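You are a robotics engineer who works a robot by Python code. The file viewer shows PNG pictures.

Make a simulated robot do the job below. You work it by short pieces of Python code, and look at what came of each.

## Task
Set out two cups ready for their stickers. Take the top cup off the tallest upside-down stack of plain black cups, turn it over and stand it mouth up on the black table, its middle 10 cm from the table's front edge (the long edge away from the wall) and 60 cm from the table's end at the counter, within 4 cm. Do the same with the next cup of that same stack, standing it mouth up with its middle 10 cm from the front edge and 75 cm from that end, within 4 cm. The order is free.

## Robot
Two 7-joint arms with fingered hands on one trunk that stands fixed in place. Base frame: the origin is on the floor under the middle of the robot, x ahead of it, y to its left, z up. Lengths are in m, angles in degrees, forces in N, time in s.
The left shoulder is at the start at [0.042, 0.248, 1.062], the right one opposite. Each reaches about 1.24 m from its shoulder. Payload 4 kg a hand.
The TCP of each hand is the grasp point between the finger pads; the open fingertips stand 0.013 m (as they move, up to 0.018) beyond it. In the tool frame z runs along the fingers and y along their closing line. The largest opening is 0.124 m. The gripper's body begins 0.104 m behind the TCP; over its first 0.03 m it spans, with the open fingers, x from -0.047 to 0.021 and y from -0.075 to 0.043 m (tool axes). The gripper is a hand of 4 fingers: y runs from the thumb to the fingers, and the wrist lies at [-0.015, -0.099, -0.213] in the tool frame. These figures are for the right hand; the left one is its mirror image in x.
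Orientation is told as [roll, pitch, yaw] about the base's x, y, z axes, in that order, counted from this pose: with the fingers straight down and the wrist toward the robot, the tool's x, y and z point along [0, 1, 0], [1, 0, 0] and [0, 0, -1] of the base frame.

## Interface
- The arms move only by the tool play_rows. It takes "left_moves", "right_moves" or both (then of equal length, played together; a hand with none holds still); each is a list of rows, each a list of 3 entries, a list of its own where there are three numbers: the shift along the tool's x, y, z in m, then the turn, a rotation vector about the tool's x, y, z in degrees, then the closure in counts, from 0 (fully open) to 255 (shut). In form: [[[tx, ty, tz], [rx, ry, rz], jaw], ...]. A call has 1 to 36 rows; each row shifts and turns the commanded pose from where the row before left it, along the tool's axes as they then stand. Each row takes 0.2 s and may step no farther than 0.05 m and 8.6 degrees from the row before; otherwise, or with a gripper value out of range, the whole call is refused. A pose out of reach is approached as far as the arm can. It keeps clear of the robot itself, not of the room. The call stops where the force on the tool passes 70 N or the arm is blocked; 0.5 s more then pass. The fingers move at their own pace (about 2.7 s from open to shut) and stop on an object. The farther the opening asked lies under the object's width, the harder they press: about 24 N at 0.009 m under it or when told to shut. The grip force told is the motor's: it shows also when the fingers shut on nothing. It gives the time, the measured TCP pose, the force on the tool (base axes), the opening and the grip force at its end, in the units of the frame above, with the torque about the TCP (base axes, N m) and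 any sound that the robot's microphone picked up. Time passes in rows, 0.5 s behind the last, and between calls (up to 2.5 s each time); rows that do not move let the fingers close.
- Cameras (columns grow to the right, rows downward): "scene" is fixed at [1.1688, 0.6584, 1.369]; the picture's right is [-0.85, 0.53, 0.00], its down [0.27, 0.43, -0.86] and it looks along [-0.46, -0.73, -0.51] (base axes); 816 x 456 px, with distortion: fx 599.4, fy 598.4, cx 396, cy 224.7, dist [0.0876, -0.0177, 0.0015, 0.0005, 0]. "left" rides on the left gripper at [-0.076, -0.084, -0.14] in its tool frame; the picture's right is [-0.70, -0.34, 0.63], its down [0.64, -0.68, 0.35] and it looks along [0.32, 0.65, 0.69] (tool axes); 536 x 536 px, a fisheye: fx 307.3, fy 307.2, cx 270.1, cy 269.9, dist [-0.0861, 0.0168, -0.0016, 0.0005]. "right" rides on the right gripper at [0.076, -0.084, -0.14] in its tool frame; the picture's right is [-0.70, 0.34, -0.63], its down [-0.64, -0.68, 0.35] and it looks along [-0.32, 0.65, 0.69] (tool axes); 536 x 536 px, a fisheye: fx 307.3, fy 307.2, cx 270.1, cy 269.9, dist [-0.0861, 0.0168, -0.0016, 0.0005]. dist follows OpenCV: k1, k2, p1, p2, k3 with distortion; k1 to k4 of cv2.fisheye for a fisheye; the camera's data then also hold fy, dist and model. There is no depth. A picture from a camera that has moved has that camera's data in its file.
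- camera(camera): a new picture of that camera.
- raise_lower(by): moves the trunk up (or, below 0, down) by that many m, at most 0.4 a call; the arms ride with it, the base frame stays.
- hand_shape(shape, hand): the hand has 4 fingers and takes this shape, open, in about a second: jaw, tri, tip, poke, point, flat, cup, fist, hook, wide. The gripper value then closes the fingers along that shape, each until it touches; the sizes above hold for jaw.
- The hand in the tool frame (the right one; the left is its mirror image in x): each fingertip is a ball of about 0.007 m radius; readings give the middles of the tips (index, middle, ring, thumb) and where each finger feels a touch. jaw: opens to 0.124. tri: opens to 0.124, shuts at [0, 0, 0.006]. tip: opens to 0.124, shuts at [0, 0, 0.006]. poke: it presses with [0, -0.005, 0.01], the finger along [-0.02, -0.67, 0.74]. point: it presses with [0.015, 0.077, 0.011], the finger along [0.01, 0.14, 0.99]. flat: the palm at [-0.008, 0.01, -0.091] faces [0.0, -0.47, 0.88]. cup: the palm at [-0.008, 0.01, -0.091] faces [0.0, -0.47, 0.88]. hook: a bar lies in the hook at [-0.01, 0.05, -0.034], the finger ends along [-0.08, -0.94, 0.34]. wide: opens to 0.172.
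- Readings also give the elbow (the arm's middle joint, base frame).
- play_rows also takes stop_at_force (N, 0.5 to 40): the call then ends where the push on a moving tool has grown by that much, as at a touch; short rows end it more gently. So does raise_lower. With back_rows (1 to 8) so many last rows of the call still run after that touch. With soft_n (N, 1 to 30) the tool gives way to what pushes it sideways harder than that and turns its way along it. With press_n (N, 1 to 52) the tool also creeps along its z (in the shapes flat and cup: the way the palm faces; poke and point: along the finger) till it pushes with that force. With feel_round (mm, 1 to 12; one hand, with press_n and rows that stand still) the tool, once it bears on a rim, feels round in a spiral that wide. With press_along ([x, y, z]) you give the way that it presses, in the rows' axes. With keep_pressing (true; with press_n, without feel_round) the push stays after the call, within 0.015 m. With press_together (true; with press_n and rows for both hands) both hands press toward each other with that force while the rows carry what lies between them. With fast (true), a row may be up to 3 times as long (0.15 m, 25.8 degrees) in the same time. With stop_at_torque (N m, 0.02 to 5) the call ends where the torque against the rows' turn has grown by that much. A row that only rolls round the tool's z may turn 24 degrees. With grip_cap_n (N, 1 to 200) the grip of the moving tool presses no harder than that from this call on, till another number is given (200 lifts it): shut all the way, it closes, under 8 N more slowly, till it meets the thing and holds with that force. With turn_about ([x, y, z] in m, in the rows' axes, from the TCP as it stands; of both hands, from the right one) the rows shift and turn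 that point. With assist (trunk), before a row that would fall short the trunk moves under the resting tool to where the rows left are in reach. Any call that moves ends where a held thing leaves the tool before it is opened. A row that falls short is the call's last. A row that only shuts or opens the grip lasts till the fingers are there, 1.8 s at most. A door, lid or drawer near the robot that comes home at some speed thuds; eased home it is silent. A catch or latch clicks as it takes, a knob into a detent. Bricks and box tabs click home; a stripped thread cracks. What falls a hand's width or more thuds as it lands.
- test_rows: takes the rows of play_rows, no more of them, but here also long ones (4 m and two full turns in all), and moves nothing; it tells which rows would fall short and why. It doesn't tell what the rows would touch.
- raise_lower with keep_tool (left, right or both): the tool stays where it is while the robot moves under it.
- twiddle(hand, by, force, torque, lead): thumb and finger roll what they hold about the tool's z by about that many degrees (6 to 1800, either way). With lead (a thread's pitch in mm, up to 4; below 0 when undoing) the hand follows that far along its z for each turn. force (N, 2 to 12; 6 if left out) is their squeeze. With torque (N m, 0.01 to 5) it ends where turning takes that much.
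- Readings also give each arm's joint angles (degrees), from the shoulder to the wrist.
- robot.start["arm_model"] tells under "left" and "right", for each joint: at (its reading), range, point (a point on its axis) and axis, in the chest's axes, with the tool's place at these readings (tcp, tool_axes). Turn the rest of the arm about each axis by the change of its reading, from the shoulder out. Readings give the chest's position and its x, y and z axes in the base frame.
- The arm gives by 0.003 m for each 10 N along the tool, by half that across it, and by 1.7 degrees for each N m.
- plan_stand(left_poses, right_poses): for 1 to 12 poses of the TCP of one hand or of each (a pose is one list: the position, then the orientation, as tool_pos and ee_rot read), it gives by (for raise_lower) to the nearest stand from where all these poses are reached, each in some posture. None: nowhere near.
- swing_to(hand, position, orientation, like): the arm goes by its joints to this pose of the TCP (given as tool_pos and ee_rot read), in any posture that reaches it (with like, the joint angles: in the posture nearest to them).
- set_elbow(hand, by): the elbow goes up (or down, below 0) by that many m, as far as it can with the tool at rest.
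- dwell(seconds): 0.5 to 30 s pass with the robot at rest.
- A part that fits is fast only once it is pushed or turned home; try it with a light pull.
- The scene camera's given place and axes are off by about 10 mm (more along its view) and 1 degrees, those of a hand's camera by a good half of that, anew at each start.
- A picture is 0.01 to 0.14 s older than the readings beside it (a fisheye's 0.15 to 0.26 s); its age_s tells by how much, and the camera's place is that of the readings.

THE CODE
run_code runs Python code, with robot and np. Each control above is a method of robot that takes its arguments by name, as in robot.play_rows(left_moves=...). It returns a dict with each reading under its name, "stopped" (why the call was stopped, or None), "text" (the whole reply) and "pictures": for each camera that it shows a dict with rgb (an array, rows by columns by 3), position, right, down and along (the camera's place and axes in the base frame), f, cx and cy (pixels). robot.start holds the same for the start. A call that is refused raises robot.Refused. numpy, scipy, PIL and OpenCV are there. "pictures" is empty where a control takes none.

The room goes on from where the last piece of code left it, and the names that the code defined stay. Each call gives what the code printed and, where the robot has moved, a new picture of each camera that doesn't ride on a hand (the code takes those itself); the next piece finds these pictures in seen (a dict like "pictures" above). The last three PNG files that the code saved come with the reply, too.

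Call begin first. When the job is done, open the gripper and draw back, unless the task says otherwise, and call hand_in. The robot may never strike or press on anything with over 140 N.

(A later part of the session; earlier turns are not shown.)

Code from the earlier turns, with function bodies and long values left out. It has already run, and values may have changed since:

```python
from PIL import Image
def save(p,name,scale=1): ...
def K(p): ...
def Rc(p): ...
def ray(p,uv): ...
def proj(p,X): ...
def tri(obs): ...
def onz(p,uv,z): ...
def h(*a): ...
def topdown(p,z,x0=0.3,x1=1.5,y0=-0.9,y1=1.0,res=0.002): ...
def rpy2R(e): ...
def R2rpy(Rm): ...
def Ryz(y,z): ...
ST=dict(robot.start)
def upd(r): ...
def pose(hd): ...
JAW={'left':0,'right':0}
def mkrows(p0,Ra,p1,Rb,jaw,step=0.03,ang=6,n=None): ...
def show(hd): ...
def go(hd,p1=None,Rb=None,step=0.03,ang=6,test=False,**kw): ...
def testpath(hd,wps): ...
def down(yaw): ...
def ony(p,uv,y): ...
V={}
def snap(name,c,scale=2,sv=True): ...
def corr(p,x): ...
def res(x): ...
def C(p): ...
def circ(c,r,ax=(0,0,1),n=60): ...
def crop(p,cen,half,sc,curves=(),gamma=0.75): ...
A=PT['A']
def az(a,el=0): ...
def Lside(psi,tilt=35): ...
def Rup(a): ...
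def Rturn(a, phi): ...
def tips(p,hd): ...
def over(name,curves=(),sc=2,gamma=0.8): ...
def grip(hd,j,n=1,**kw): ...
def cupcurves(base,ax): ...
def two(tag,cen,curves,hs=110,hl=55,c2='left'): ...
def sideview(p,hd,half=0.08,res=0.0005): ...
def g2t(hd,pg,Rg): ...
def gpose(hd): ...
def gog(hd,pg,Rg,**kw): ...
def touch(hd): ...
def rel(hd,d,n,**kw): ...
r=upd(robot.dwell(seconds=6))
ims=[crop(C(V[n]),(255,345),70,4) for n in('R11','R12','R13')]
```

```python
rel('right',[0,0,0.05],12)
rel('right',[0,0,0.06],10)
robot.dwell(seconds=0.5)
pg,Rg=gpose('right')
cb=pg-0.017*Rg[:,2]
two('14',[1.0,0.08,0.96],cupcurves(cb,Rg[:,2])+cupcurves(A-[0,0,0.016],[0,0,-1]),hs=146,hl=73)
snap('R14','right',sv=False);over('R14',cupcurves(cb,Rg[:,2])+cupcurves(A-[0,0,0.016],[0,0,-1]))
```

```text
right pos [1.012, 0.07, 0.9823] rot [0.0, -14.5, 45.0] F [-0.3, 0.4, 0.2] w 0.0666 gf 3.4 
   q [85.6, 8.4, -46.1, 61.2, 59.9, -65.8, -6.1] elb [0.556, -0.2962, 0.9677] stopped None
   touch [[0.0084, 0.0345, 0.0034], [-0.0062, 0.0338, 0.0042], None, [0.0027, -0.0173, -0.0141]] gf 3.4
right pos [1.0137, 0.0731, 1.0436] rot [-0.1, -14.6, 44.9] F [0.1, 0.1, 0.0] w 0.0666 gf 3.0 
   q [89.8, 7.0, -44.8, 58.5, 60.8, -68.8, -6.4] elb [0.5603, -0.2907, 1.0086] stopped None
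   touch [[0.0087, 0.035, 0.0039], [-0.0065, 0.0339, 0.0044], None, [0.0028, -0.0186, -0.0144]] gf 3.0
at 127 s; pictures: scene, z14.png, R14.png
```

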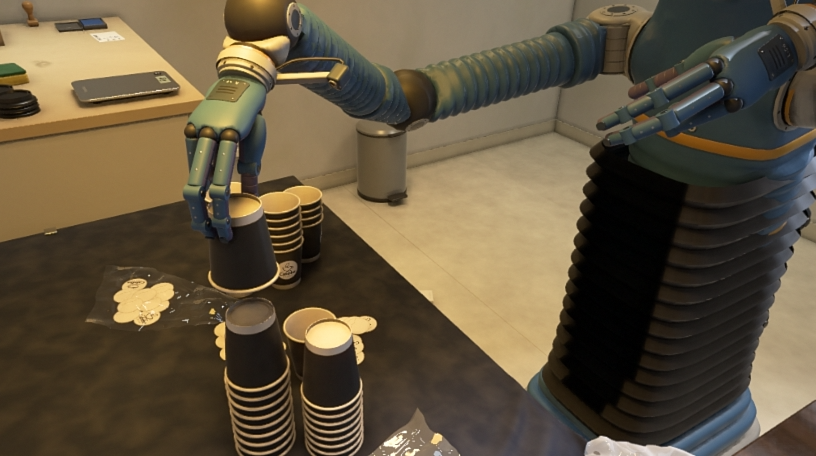

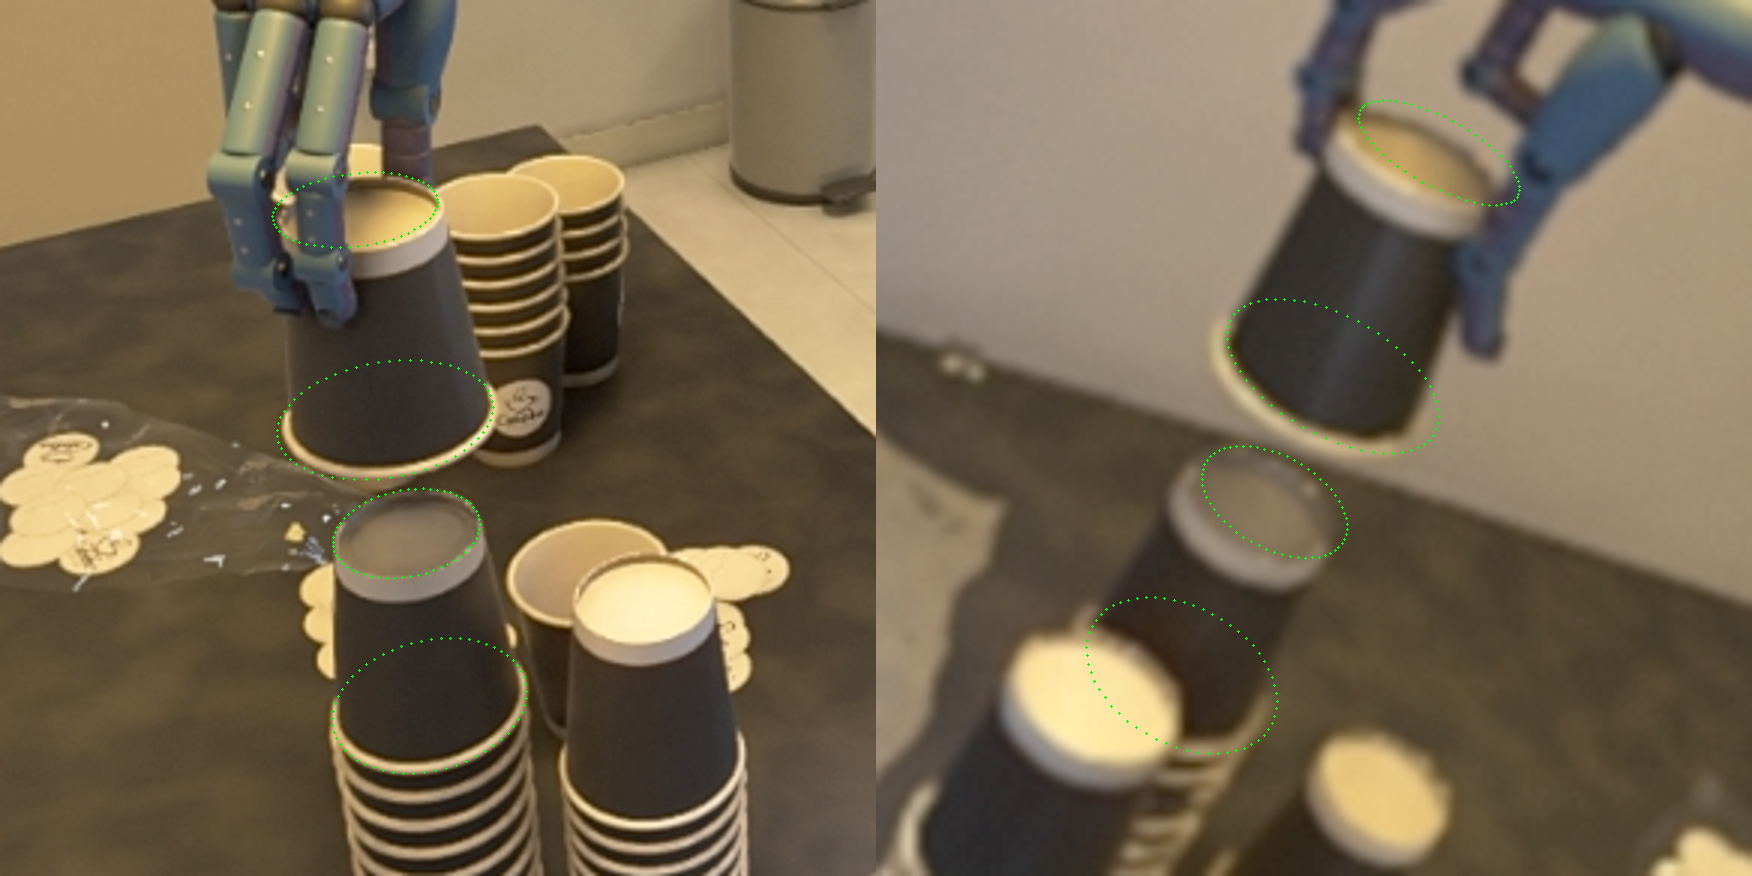

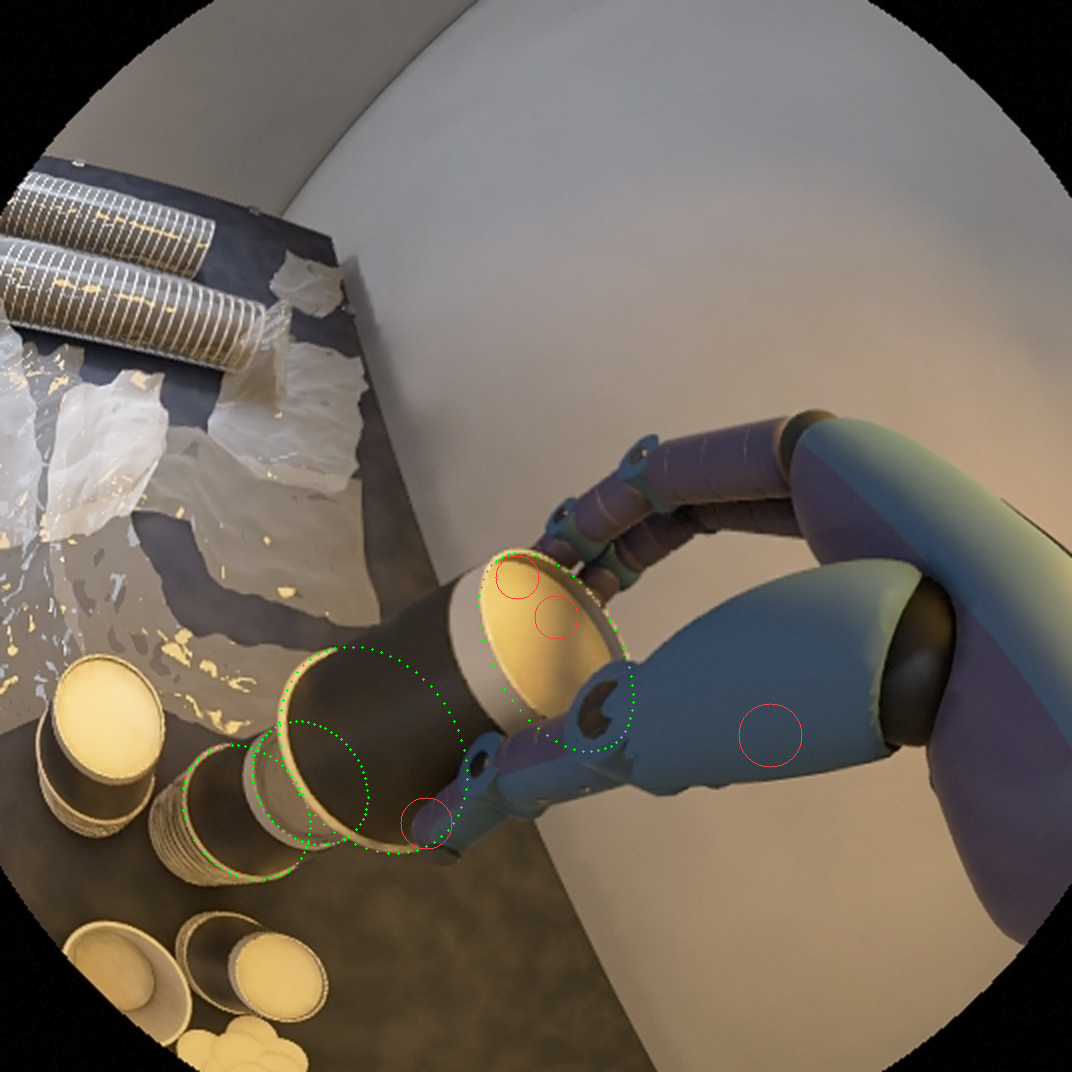

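```python
wps=[([0.75,-0.03,1.08],Rturn(55,0)),([0.68,-0.04,1.10],Rturn(60,45)),([0.65,-0.02,1.13],Rturn(65,90)),([0.65,0.0,1.14],Rturn(75,135)),([0.67,0.0,1.10],Rturn(80,180))]
testpath('right',[g2t('right',*w) for w in wps])
rel('right',[0,0,0.03],4)
for w in wps[:3]:
    gog('right',*w,step=0.015,ang=4);touch('right')
    if ST['stopped']: break
robot.dwell(seconds=0.5)
def heldR():
    pg,Rg=gpose('right');return cupcurves(pg-0.017*Rg[:,2],Rg[:,2])
snap('R15','right',sv=False);over('R15',heldR())
```

```text
every row is in reach
right fingertips at the last pose, as now bent (base frame): [[0.685, 0.029, 1.1], [0.667, 0.03, 1.101], [0.64, -0.032, 1.038], [0.662, -0.046, 1.122]]
right pos [1.0141, 0.0719, 1.0722] rot [-0.1, -14.6, 44.9] F [0.0, -0.4, 0.1] w 0.0666 gf 3.2 
   q [92.0, 6.4, -44.1, 57.1, 61.3, -70.2, -6.6] elb [0.5618, -0.2803, 1.0243] stopped None
   touch [[0.0085, 0.0348, 0.0043], [-0.0077, 0.0341, 0.0039], None, [0.0025, -0.0178, -0.014]] gf 3.2
right pos [0.7461, -0.0354, 1.0766] rot [-0.2, -14.7, 55.0] F [-0.3, -0.1, 0.0] w 0.0665 gf 3.1 
   q [78.9, 27.8, -37.8, 106.2, 72.0, -83.5, 7.8] elb [0.4929, -0.472, 0.9296] stopped None
   grip centre [ 0.7499 -0.03    1.083 ]
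   touch [[0.0084, 0.0352, 0.0039], [-0.0066, 0.0337, 0.0045], None, [0.0028, -0.0187, -0.0144]] gf 3.1
right pos [0.6725, -0.0454, 1.0938] rot [46.0, -10.7, 49.7] F [0.1, -0.1, 0.4] w 0.0665 gf 2.9 
   q [69.4, 25.8, -25.5, 101.9, 100.1, -84.6, 26.2] elb [0.4741, -0.4594, 0.8561] stopped None
   grip centre [ 0.6797 -0.0419  1.0984]
   touch [[0.0077, 0.0356, 0.005], [-0.0075, 0.0345, 0.004], None, [0.0027, -0.0177, -0.0146]] gf 2.9
right pos [0.6391, -0.0242, 1.1301] rot [90.1, 0.5, 50.4] F [0.1, 0.3, 0.6] w 0.0665 gf 3.2 
   q [59.7, 19.7, -20.2, 100.6, 118.1, -75.7, 51.2] elb [0.4466, -0.4089, 0.7779] stopped None
   grip centre [ 0.6477 -0.0209  1.13  ]
   touch [[0.0081, 0.0356, 0.0044], [-0.0075, 0.0339, 0.0043], None, [0.0026, -0.0187, -0.0137]] gf 3.2
at 139 s; pictures: scene, R15.png
```

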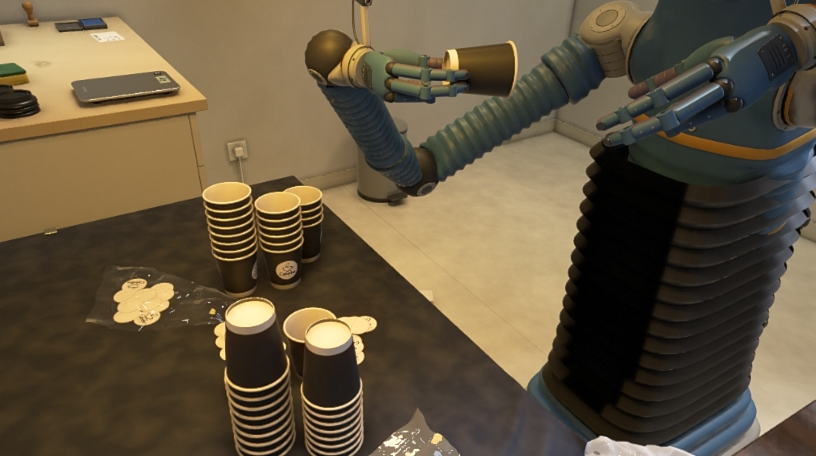

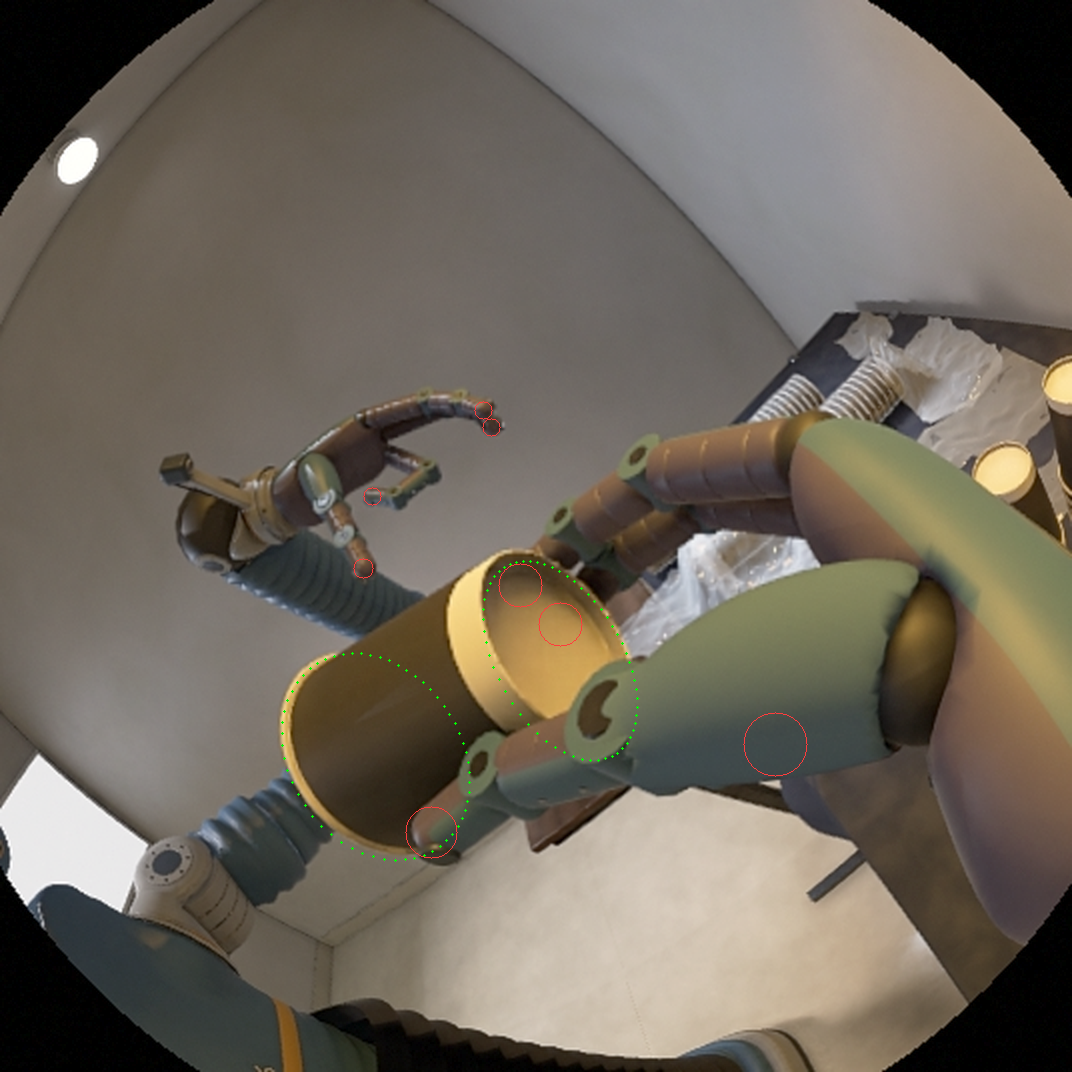

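```python
for w in wps[3:]:
    gog('right',*w,step=0.015,ang=4);touch('right')
    if ST['stopped']: break
PSI=-80
pg,Rg=gpose('right')
HL=0.060   # left grip height above the cup's base
tgt=pg+(HL-0.017)*Rg[:,2]
RL=Lside(PSI)
pre=tgt-0.10*az(PSI)+[0,0,0.02]
testpath('left',[g2t('left',pre,RL),g2t('left',tgt,RL),g2t('left',tgt+[0,0,0.06],RL),g2t('left',[0.738,-0.094,0.9],RL),g2t('left',[0.738,-0.094,0.76],RL)])
gog('left',pre,RL,step=0.02)
robot.dwell(seconds=0.5)
for n,c in(('L16','left'),('R16','right'),('S16','scene')):
    snap(n,c,sv=False);over(n,heldR())
```

```text
right pos [0.6469, -0.0064, 1.1457] rot [134.2, 10.4, 64.4] F [-0.4, -0.1, -0.3] w 0.0665 gf 3.2 
   q [49.0, 13.1, -19.6, 103.2, 130.7, -60.1, 76.4] elb [0.3963, -0.3549, 0.6962] stopped None
   grip centre [ 0.653  -0.0012  1.1412]
   touch [[0.0077, 0.0356, 0.0042], [-0.0063, 0.0336, 0.0042], None, [0.0027, -0.0173, -0.0138]] gf 3.2
right pos [0.6686, -0.0031, 1.1065] rot [179.6, 14.3, 80.0] F [-1.2, 0.3, 0.3] w 0.0665 gf 3.0 
   q [38.1, 16.1, -25.0, 114.0, 134.3, -31.2, 106.0] elb [0.3153, -0.3799, 0.6374] stopped None
   grip centre [0.6698 0.0034 1.1002]
   touch [[0.0089, 0.0358, 0.0044], [-0.007, 0.0341, 0.0045], None, [0.0022, -0.0181, -0.0138]] gf 3.0
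left hand would fall short: row 4, 5 (row 4: the arm would meet the other arm; short by 0.104 m and 0.0 degrees; another posture of the arm reaches the last pose; with assist the robot looks for a place from which the rows are in reach)
left fingertips at the last pose, as now bent (base frame): [[0.801, -0.083, 0.77], [0.799, -0.073, 0.756], [0.698, -0.042, 0.772], [0.672, -0.127, 0.745]]
left pos [0.6486, 0.0955, 1.1596] rot [-56.0, -8.4, 22.4] F [-0.4, -0.7, -0.6] w 0.1238 gf 0.1 
   q [71.5, 35.5, -27.0, 132.9, 44.6, -92.2, 99.7] elb [0.4431, 0.5369, 0.8918] stopped None
   grip centre [0.6523 0.1011 1.163 ]
at 147 s; pictures: scene, L16.png, R16.png, S16.png
```

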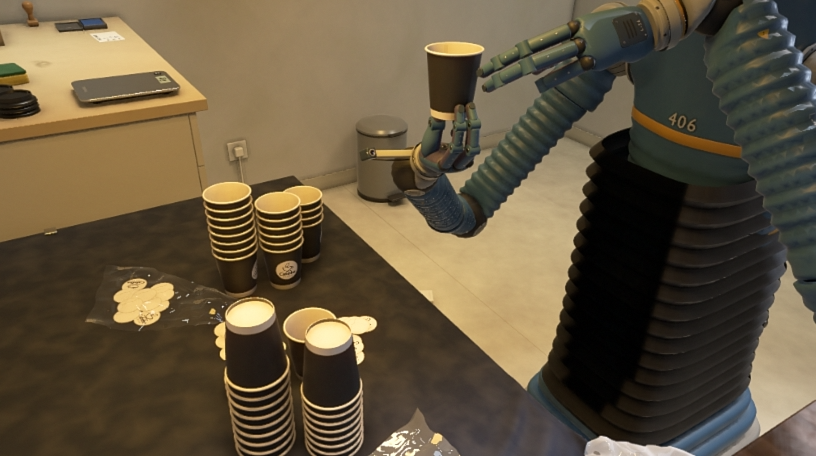

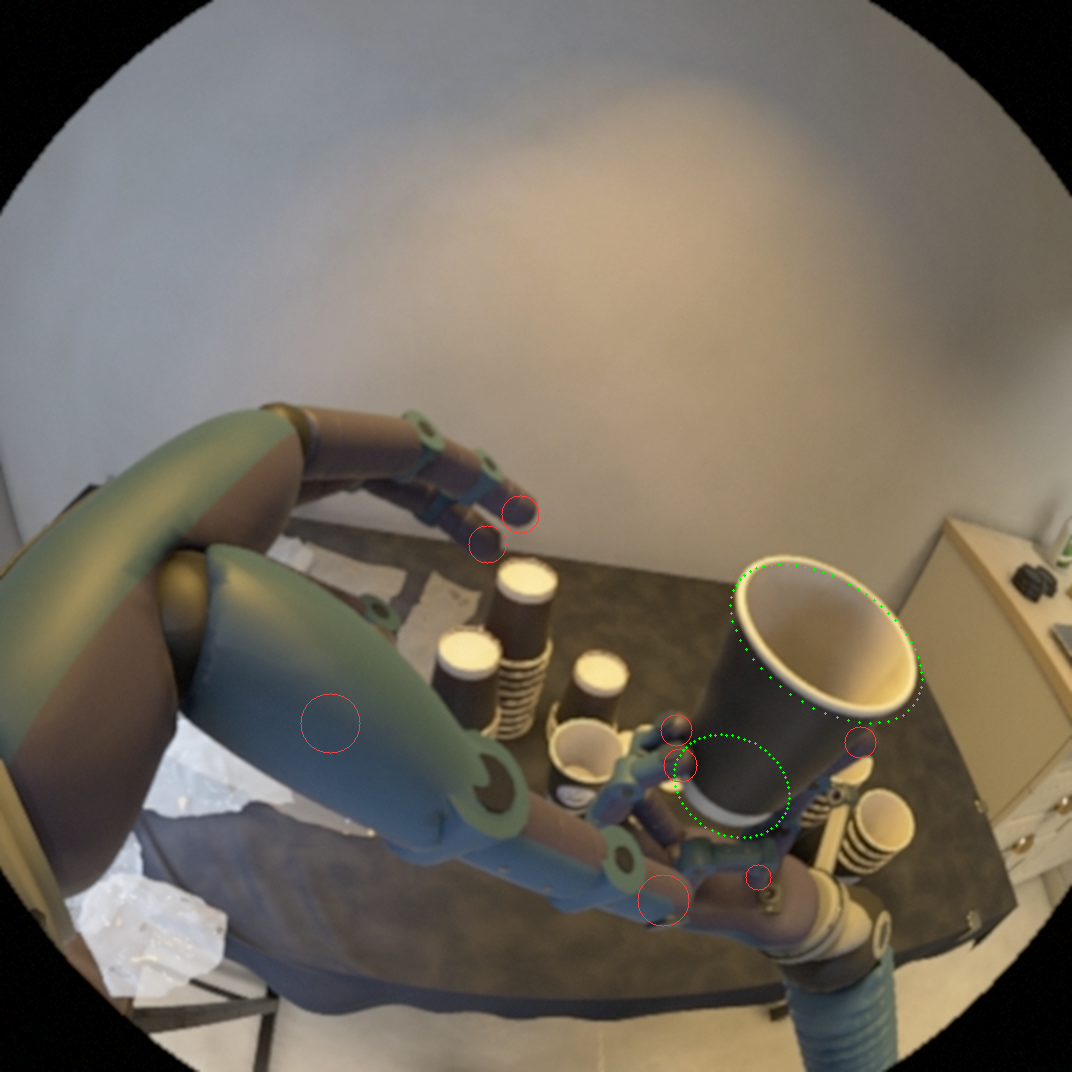

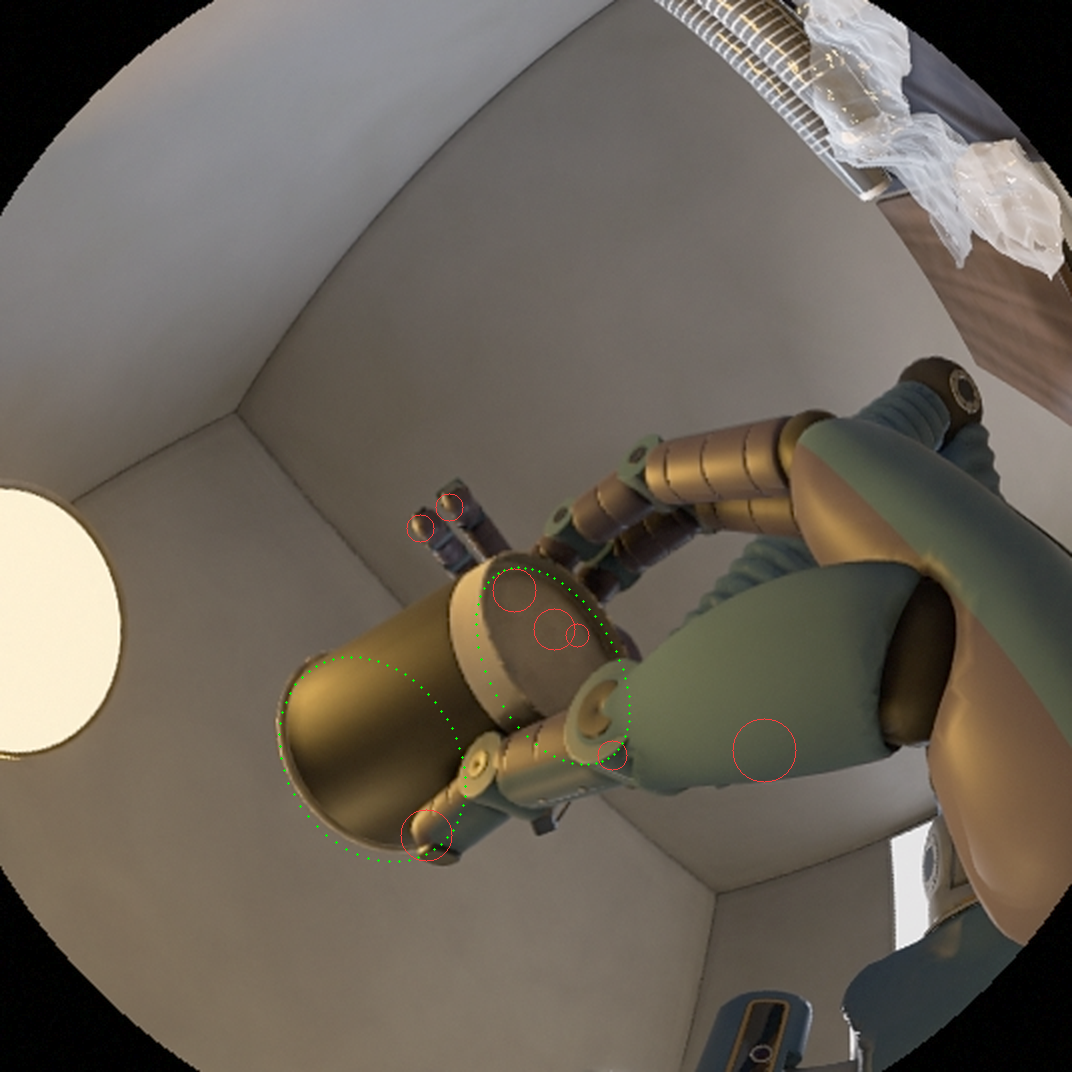

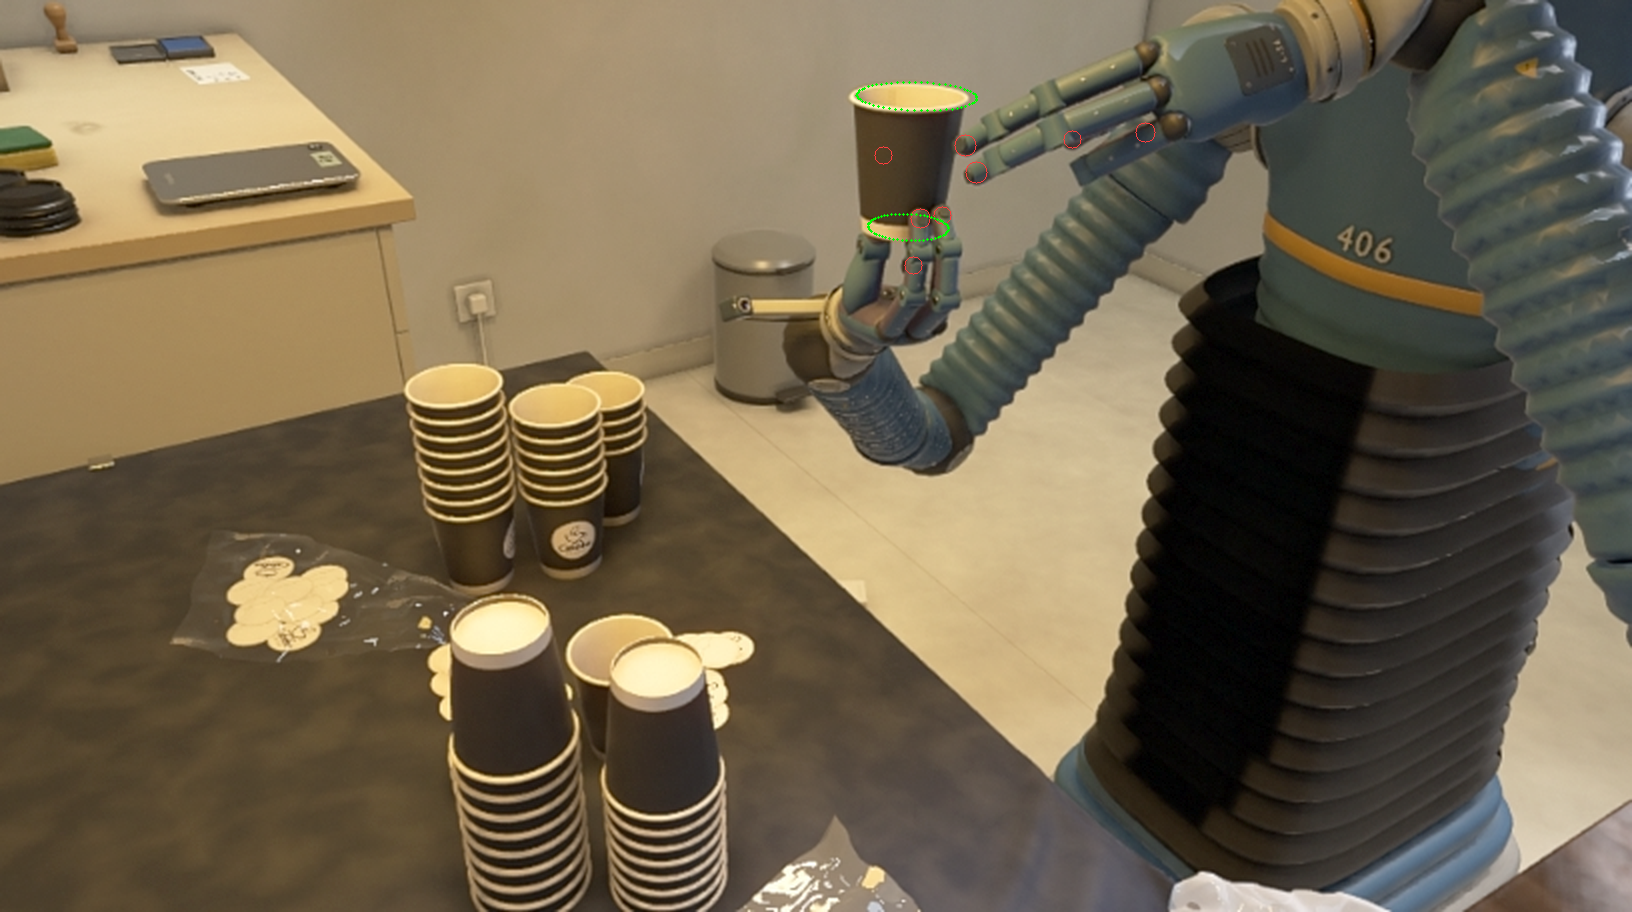

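```python
OFF=np.array([0.0035,-0.001,0])
pg,Rg=gpose('right');tgt=pg+(HL-0.017)*Rg[:,2]+OFF
gog('left',tgt-0.04*az(PSI)+[0,0,0.005],RL,step=0.01,stop_at_force=4)
gog('left',tgt,RL,step=0.006,stop_at_force=4)
upd(robot.dwell(seconds=0.5));print(tgt,gpose('left')[0],gpose('right')[0])
def heldL():
    pg,Rg=gpose('left');u=Rg@np.array([-np.cos(np.radians(35)),0,-np.sin(np.radians(35))]);return cupcurves(pg-HL*u,u)
for n,c in(('L17','left'),('R17','right'),('S17','scene')):
    snap(n,c,sv=False);over(n,heldL())
```

```text
left pos [0.6618, 0.0354, 1.1443] rot [-56.1, -8.4, 22.0] F [-0.6, -0.2, 0.1] w 0.1238 gf 0.0 
   q [72.9, 30.0, -33.2, 131.1, 38.4, -92.5, 101.8] elb [0.4678, 0.4932, 0.8878] stopped None
   grip centre [0.6656 0.0409 1.1477]
left pos [0.6688, -0.0036, 1.1388] rot [-55.5, -8.3, 21.8] F [0.1, -0.1, -1.0] w 0.1238 gf 0.0 
   q [74.4, 26.6, -37.0, 129.5, 35.2, -93.4, 103.2] elb [0.4863, 0.4647, 0.8887] stopped None
   grip centre [0.6726 0.0019 1.1422]
[0.6727 0.0023 1.1432] [0.6731 0.002  1.1419] [0.6706 0.0043 1.0988]
at 154 s; pictures: scene, L17.png, R17.png, S17.png
```

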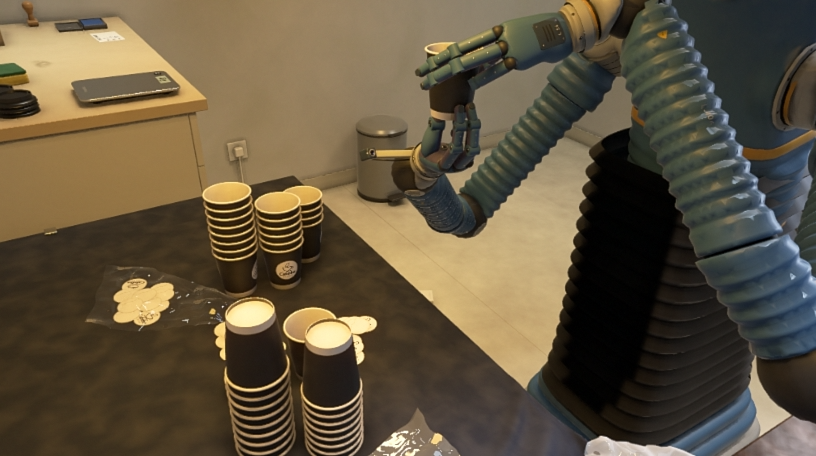

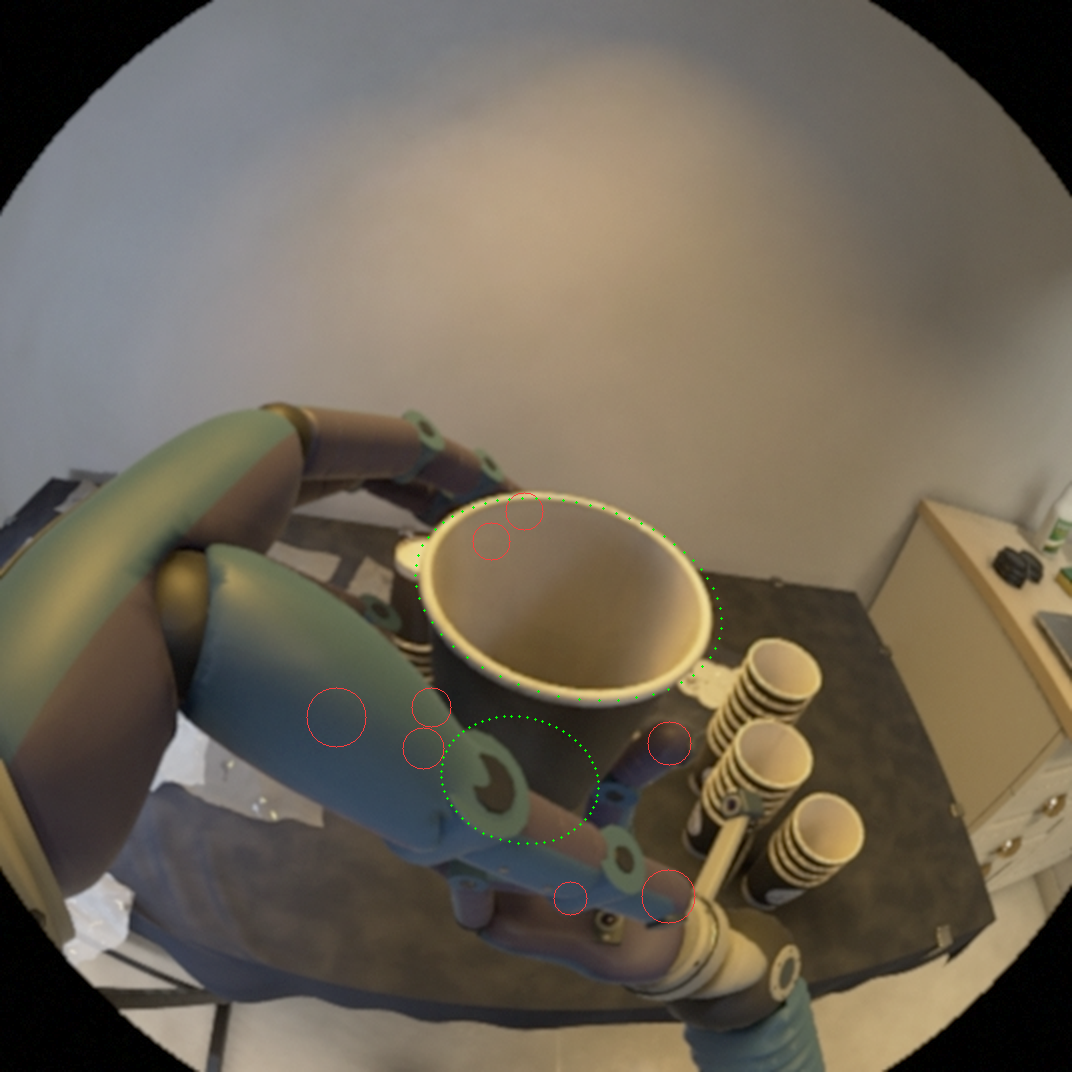

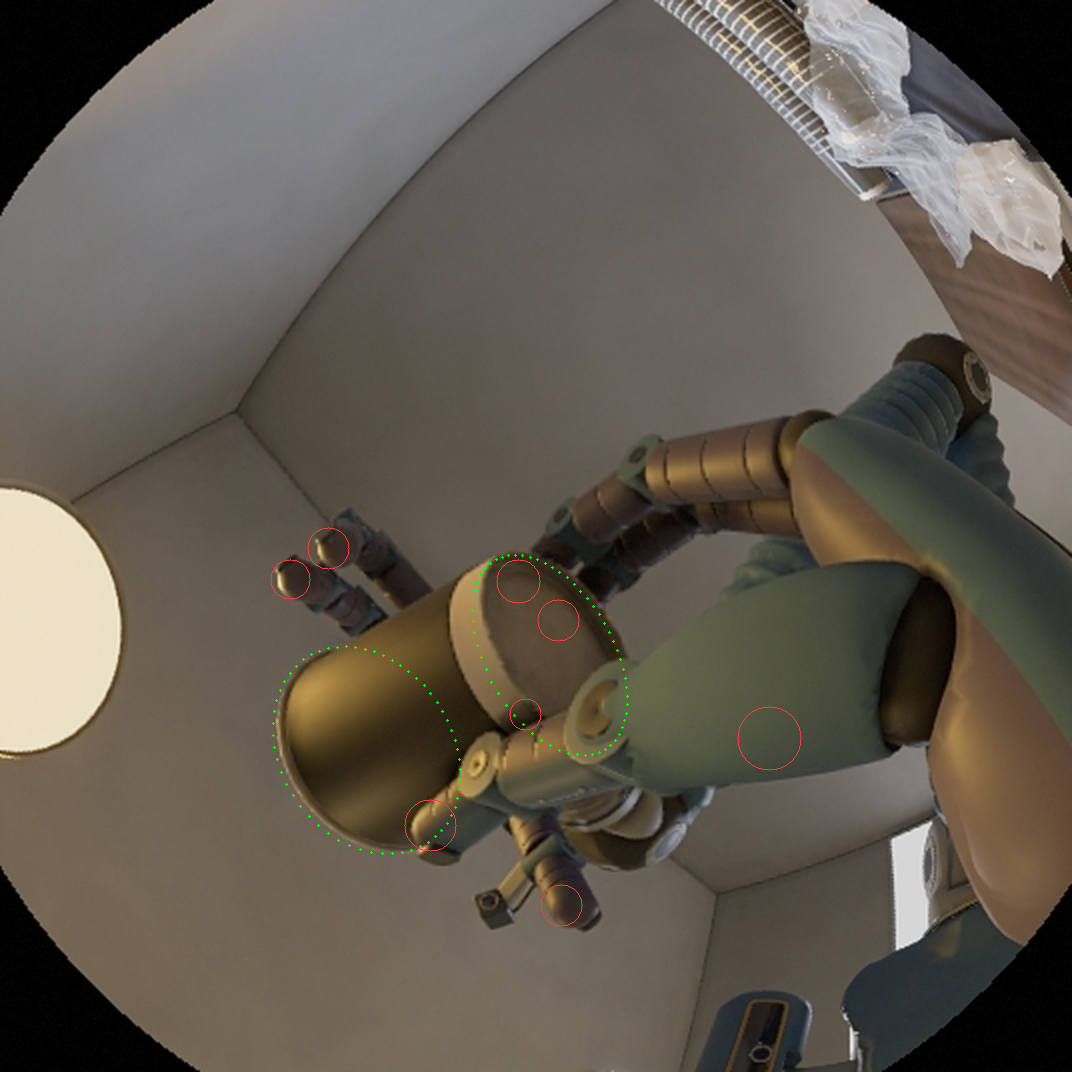

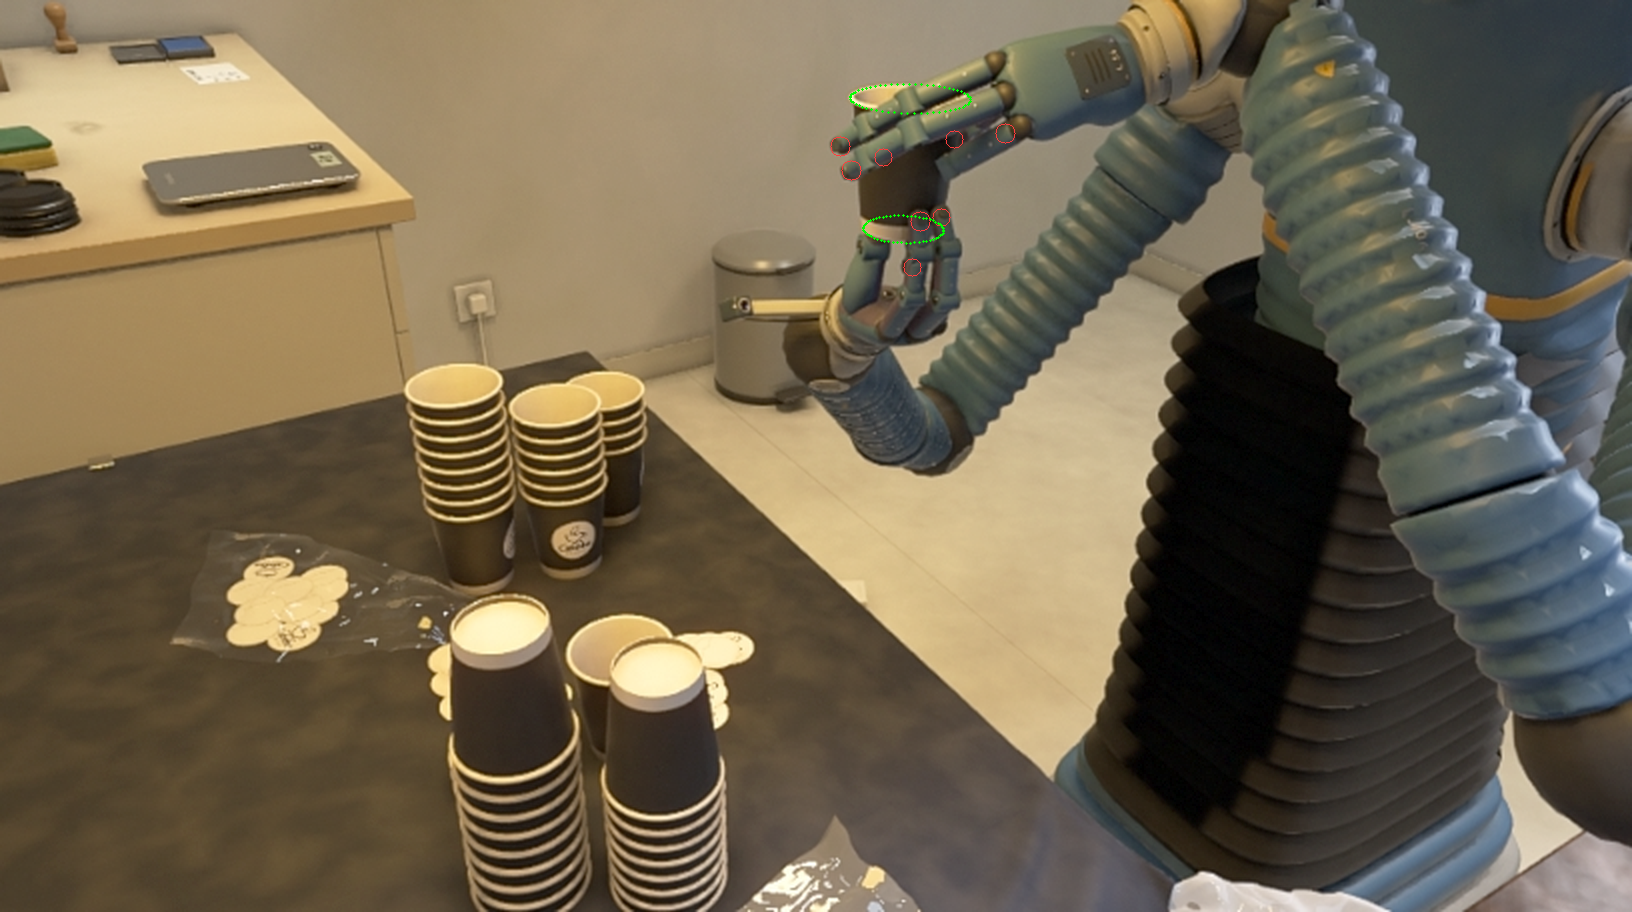

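```python
grip('left',55,3,grip_cap_n=2.5)
for j in (68,76,84,92):
    r=grip('left',j,2,grip_cap_n=2.5)
    if r.get('left_touch') and any(t is not None for t in r['left_touch']): break
for n,c in(('L18','left'),('R18','right')):
    snap(n,c,sv=False);over(n,heldL())
```

```text
left jaw 55 w 0.0977 gf 0.1 F [0.6, 0.4, -1.0] [[-0.009, 0.055, 0.0047], [0.0096, 0.0555, 0.0048], [0.0227, -0.0099, -0.0672], [0.0002, -0.057, 0.0037]] {'right_touch': [[0.0083, 0.0351, 0.0044], [-0.0065, 0.0342, 0.0042], None, [0.0029, -0.0176, -0.0151]]} None
left jaw 68 w 0.0897 gf 0.1 F [-0.8, -0.3, 0.4] [[-0.009, 0.0522, 0.0053], [0.0088, 0.0519, 0.005], [0.0235, -0.0096, -0.0667], [0.0002, -0.0549, 0.0053]] {'right_touch': [[0.0081, 0.0349, 0.0039], [-0.0063, 0.0341, 0.0043], None, [0.0023, -0.0174, -0.0141]]} None
left jaw 76 w 0.0873 gf 0.1 F [-0.6, -0.4, -0.6] [[-0.0094, 0.0498, 0.005], [0.0086, 0.0502, 0.005], [0.0235, -0.0096, -0.0667], [0.0009, -0.052, 0.0051]] {'right_touch': [[0.0082, 0.0351, 0.0036], [-0.007, 0.0338, 0.0042], None, [0.0022, -0.0178, -0.0135]]} None
left jaw 84 w 0.082 gf 0.0 F [-0.1, -0.5, -0.2] [[-0.0088, 0.0489, 0.0047], [0.0084, 0.049, 0.0058], [0.0235, -0.0096, -0.0667], [0.0009, -0.0496, 0.0043]] {'left_touch': [[-0.009, 0.0428, 0.0031], None, None, [-0.0039, -0.0228, -0.0208]], 'right_touch': [[0.0087, 0.035, 0.0043], [-0.0068, 0.0349, 0.0042], None, [0.0031, -0.0185, -0.0145]]} None
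at 159 s; pictures: scene, L18.png, R18.png
```

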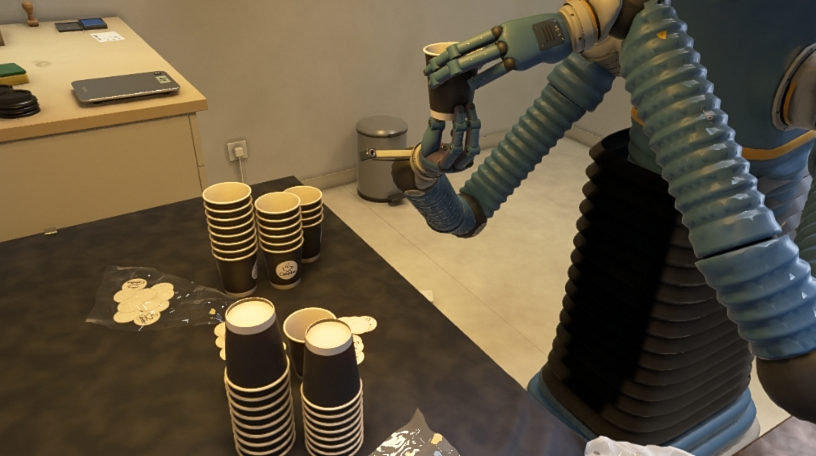

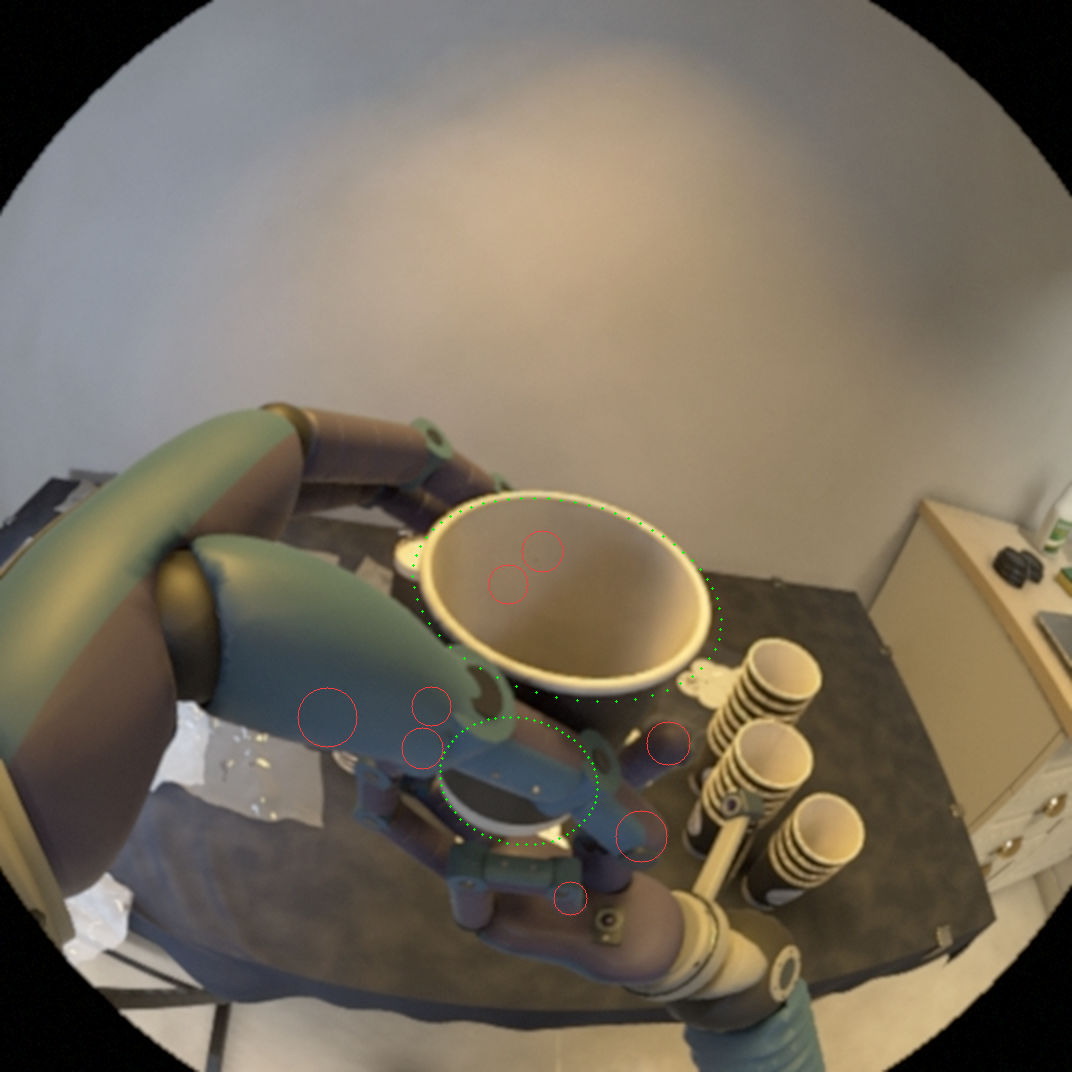

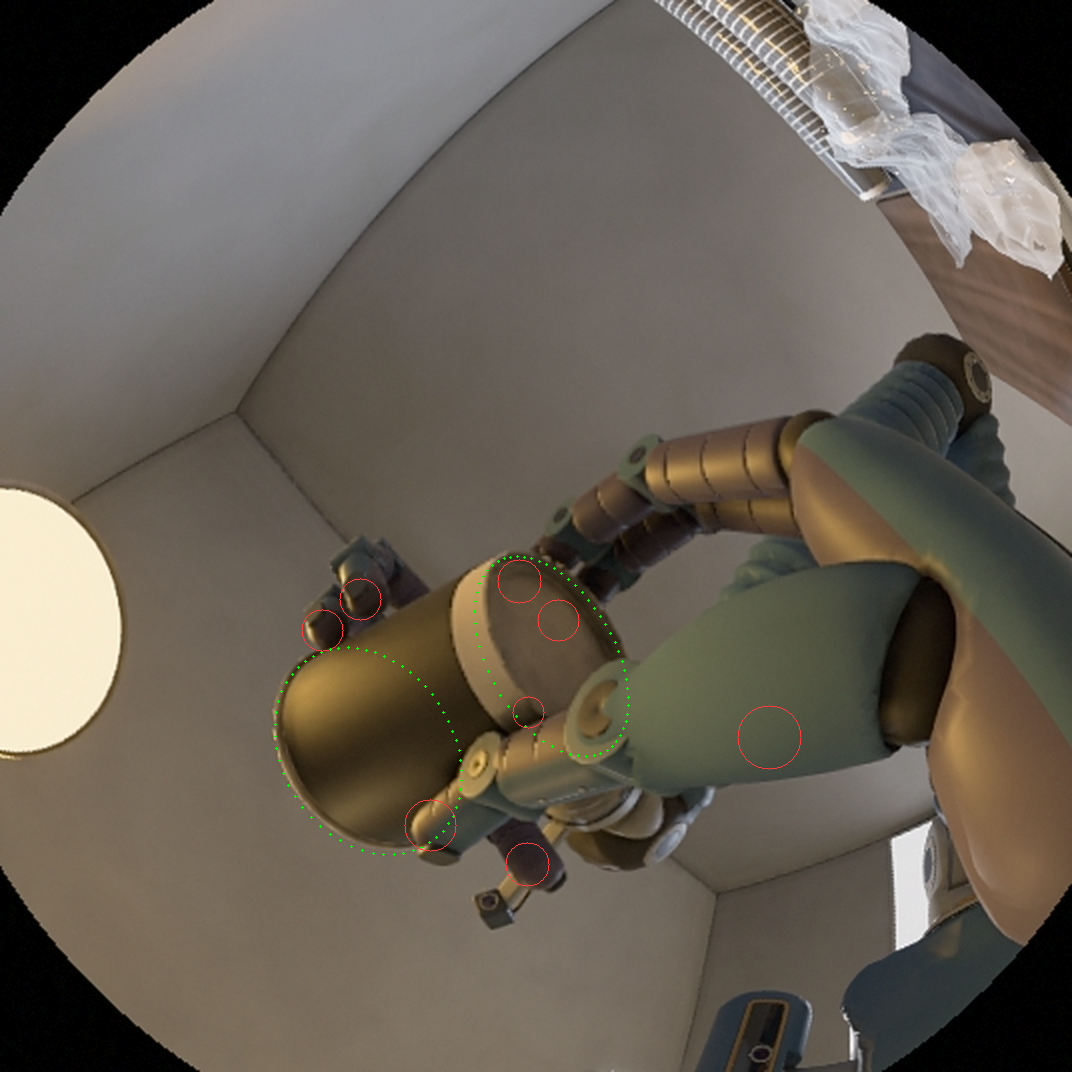

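```python
for j in (94,108): grip('left',j,3,grip_cap_n=2.5)
r=upd(robot.dwell(seconds=1.5));touch('left');touch('right');print(r['left_mean force'],r['right_mean force'],r['left_gripper_width'])
for n,c in(('L19','left'),('R19','right')):
    snap(n,c,sv=False)
Image.fromarray(np.hstack([crop(C(V['L19']),(280,340),110,4,heldL()),crop(C(V['R19']),(225,350),110,4,heldL())])).save('z.png')
```

```text
left jaw 94 w 0.08 gf 2.4 F [0.0, 0.0, -0.9] [[-0.0086, 0.0484, 0.0053], [0.0074, 0.0477, 0.0048], [0.0237, -0.0097, -0.0726], [-0.0001, -0.0463, 0.0048]] {'left_touch': [[-0.0093, 0.0424, 0.0035], None, None, [-0.0038, -0.0223, -0.0213]], 'right_touch': [[0.0072, 0.0359, 0.0037], [-0.0071, 0.0337, 0.0039], None, [0.0029, -0.0183, -0.0138]]} None
left jaw 108 w 0.082 gf 2.6 F [0.6, -0.1, 0.2] [[-0.0095, 0.0472, 0.0052], [0.0077, 0.0458, 0.0053], [0.0237, -0.0089, -0.0724], [0.0005, -0.0464, 0.0048]] {'left_touch': [[-0.0088, 0.0425, 0.0036], [0.0066, 0.0401, 0.0036], None, [-0.0035, -0.0221, -0.0209]], 'right_touch': [[0.0079, 0.0352, 0.0033], [-0.0067, 0.0342, 0.0043], None, [0.0025, -0.0184, -0.0144]]} None
   touch [[-0.009, 0.0426, 0.0031], [0.0068, 0.0397, 0.004], None, [-0.0038, -0.0206, -0.021]] gf 2.6
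   touch [[0.0084, 0.0343, 0.0043], [-0.0062, 0.0331, 0.0038], None, [0.0032, -0.0173, -0.0142]] gf 3.1
[-0.04, -0.22, -0.12] [-0.11, 0.39, 0.26] 0.0781
at 162 s; pictures: scene, z.png
```

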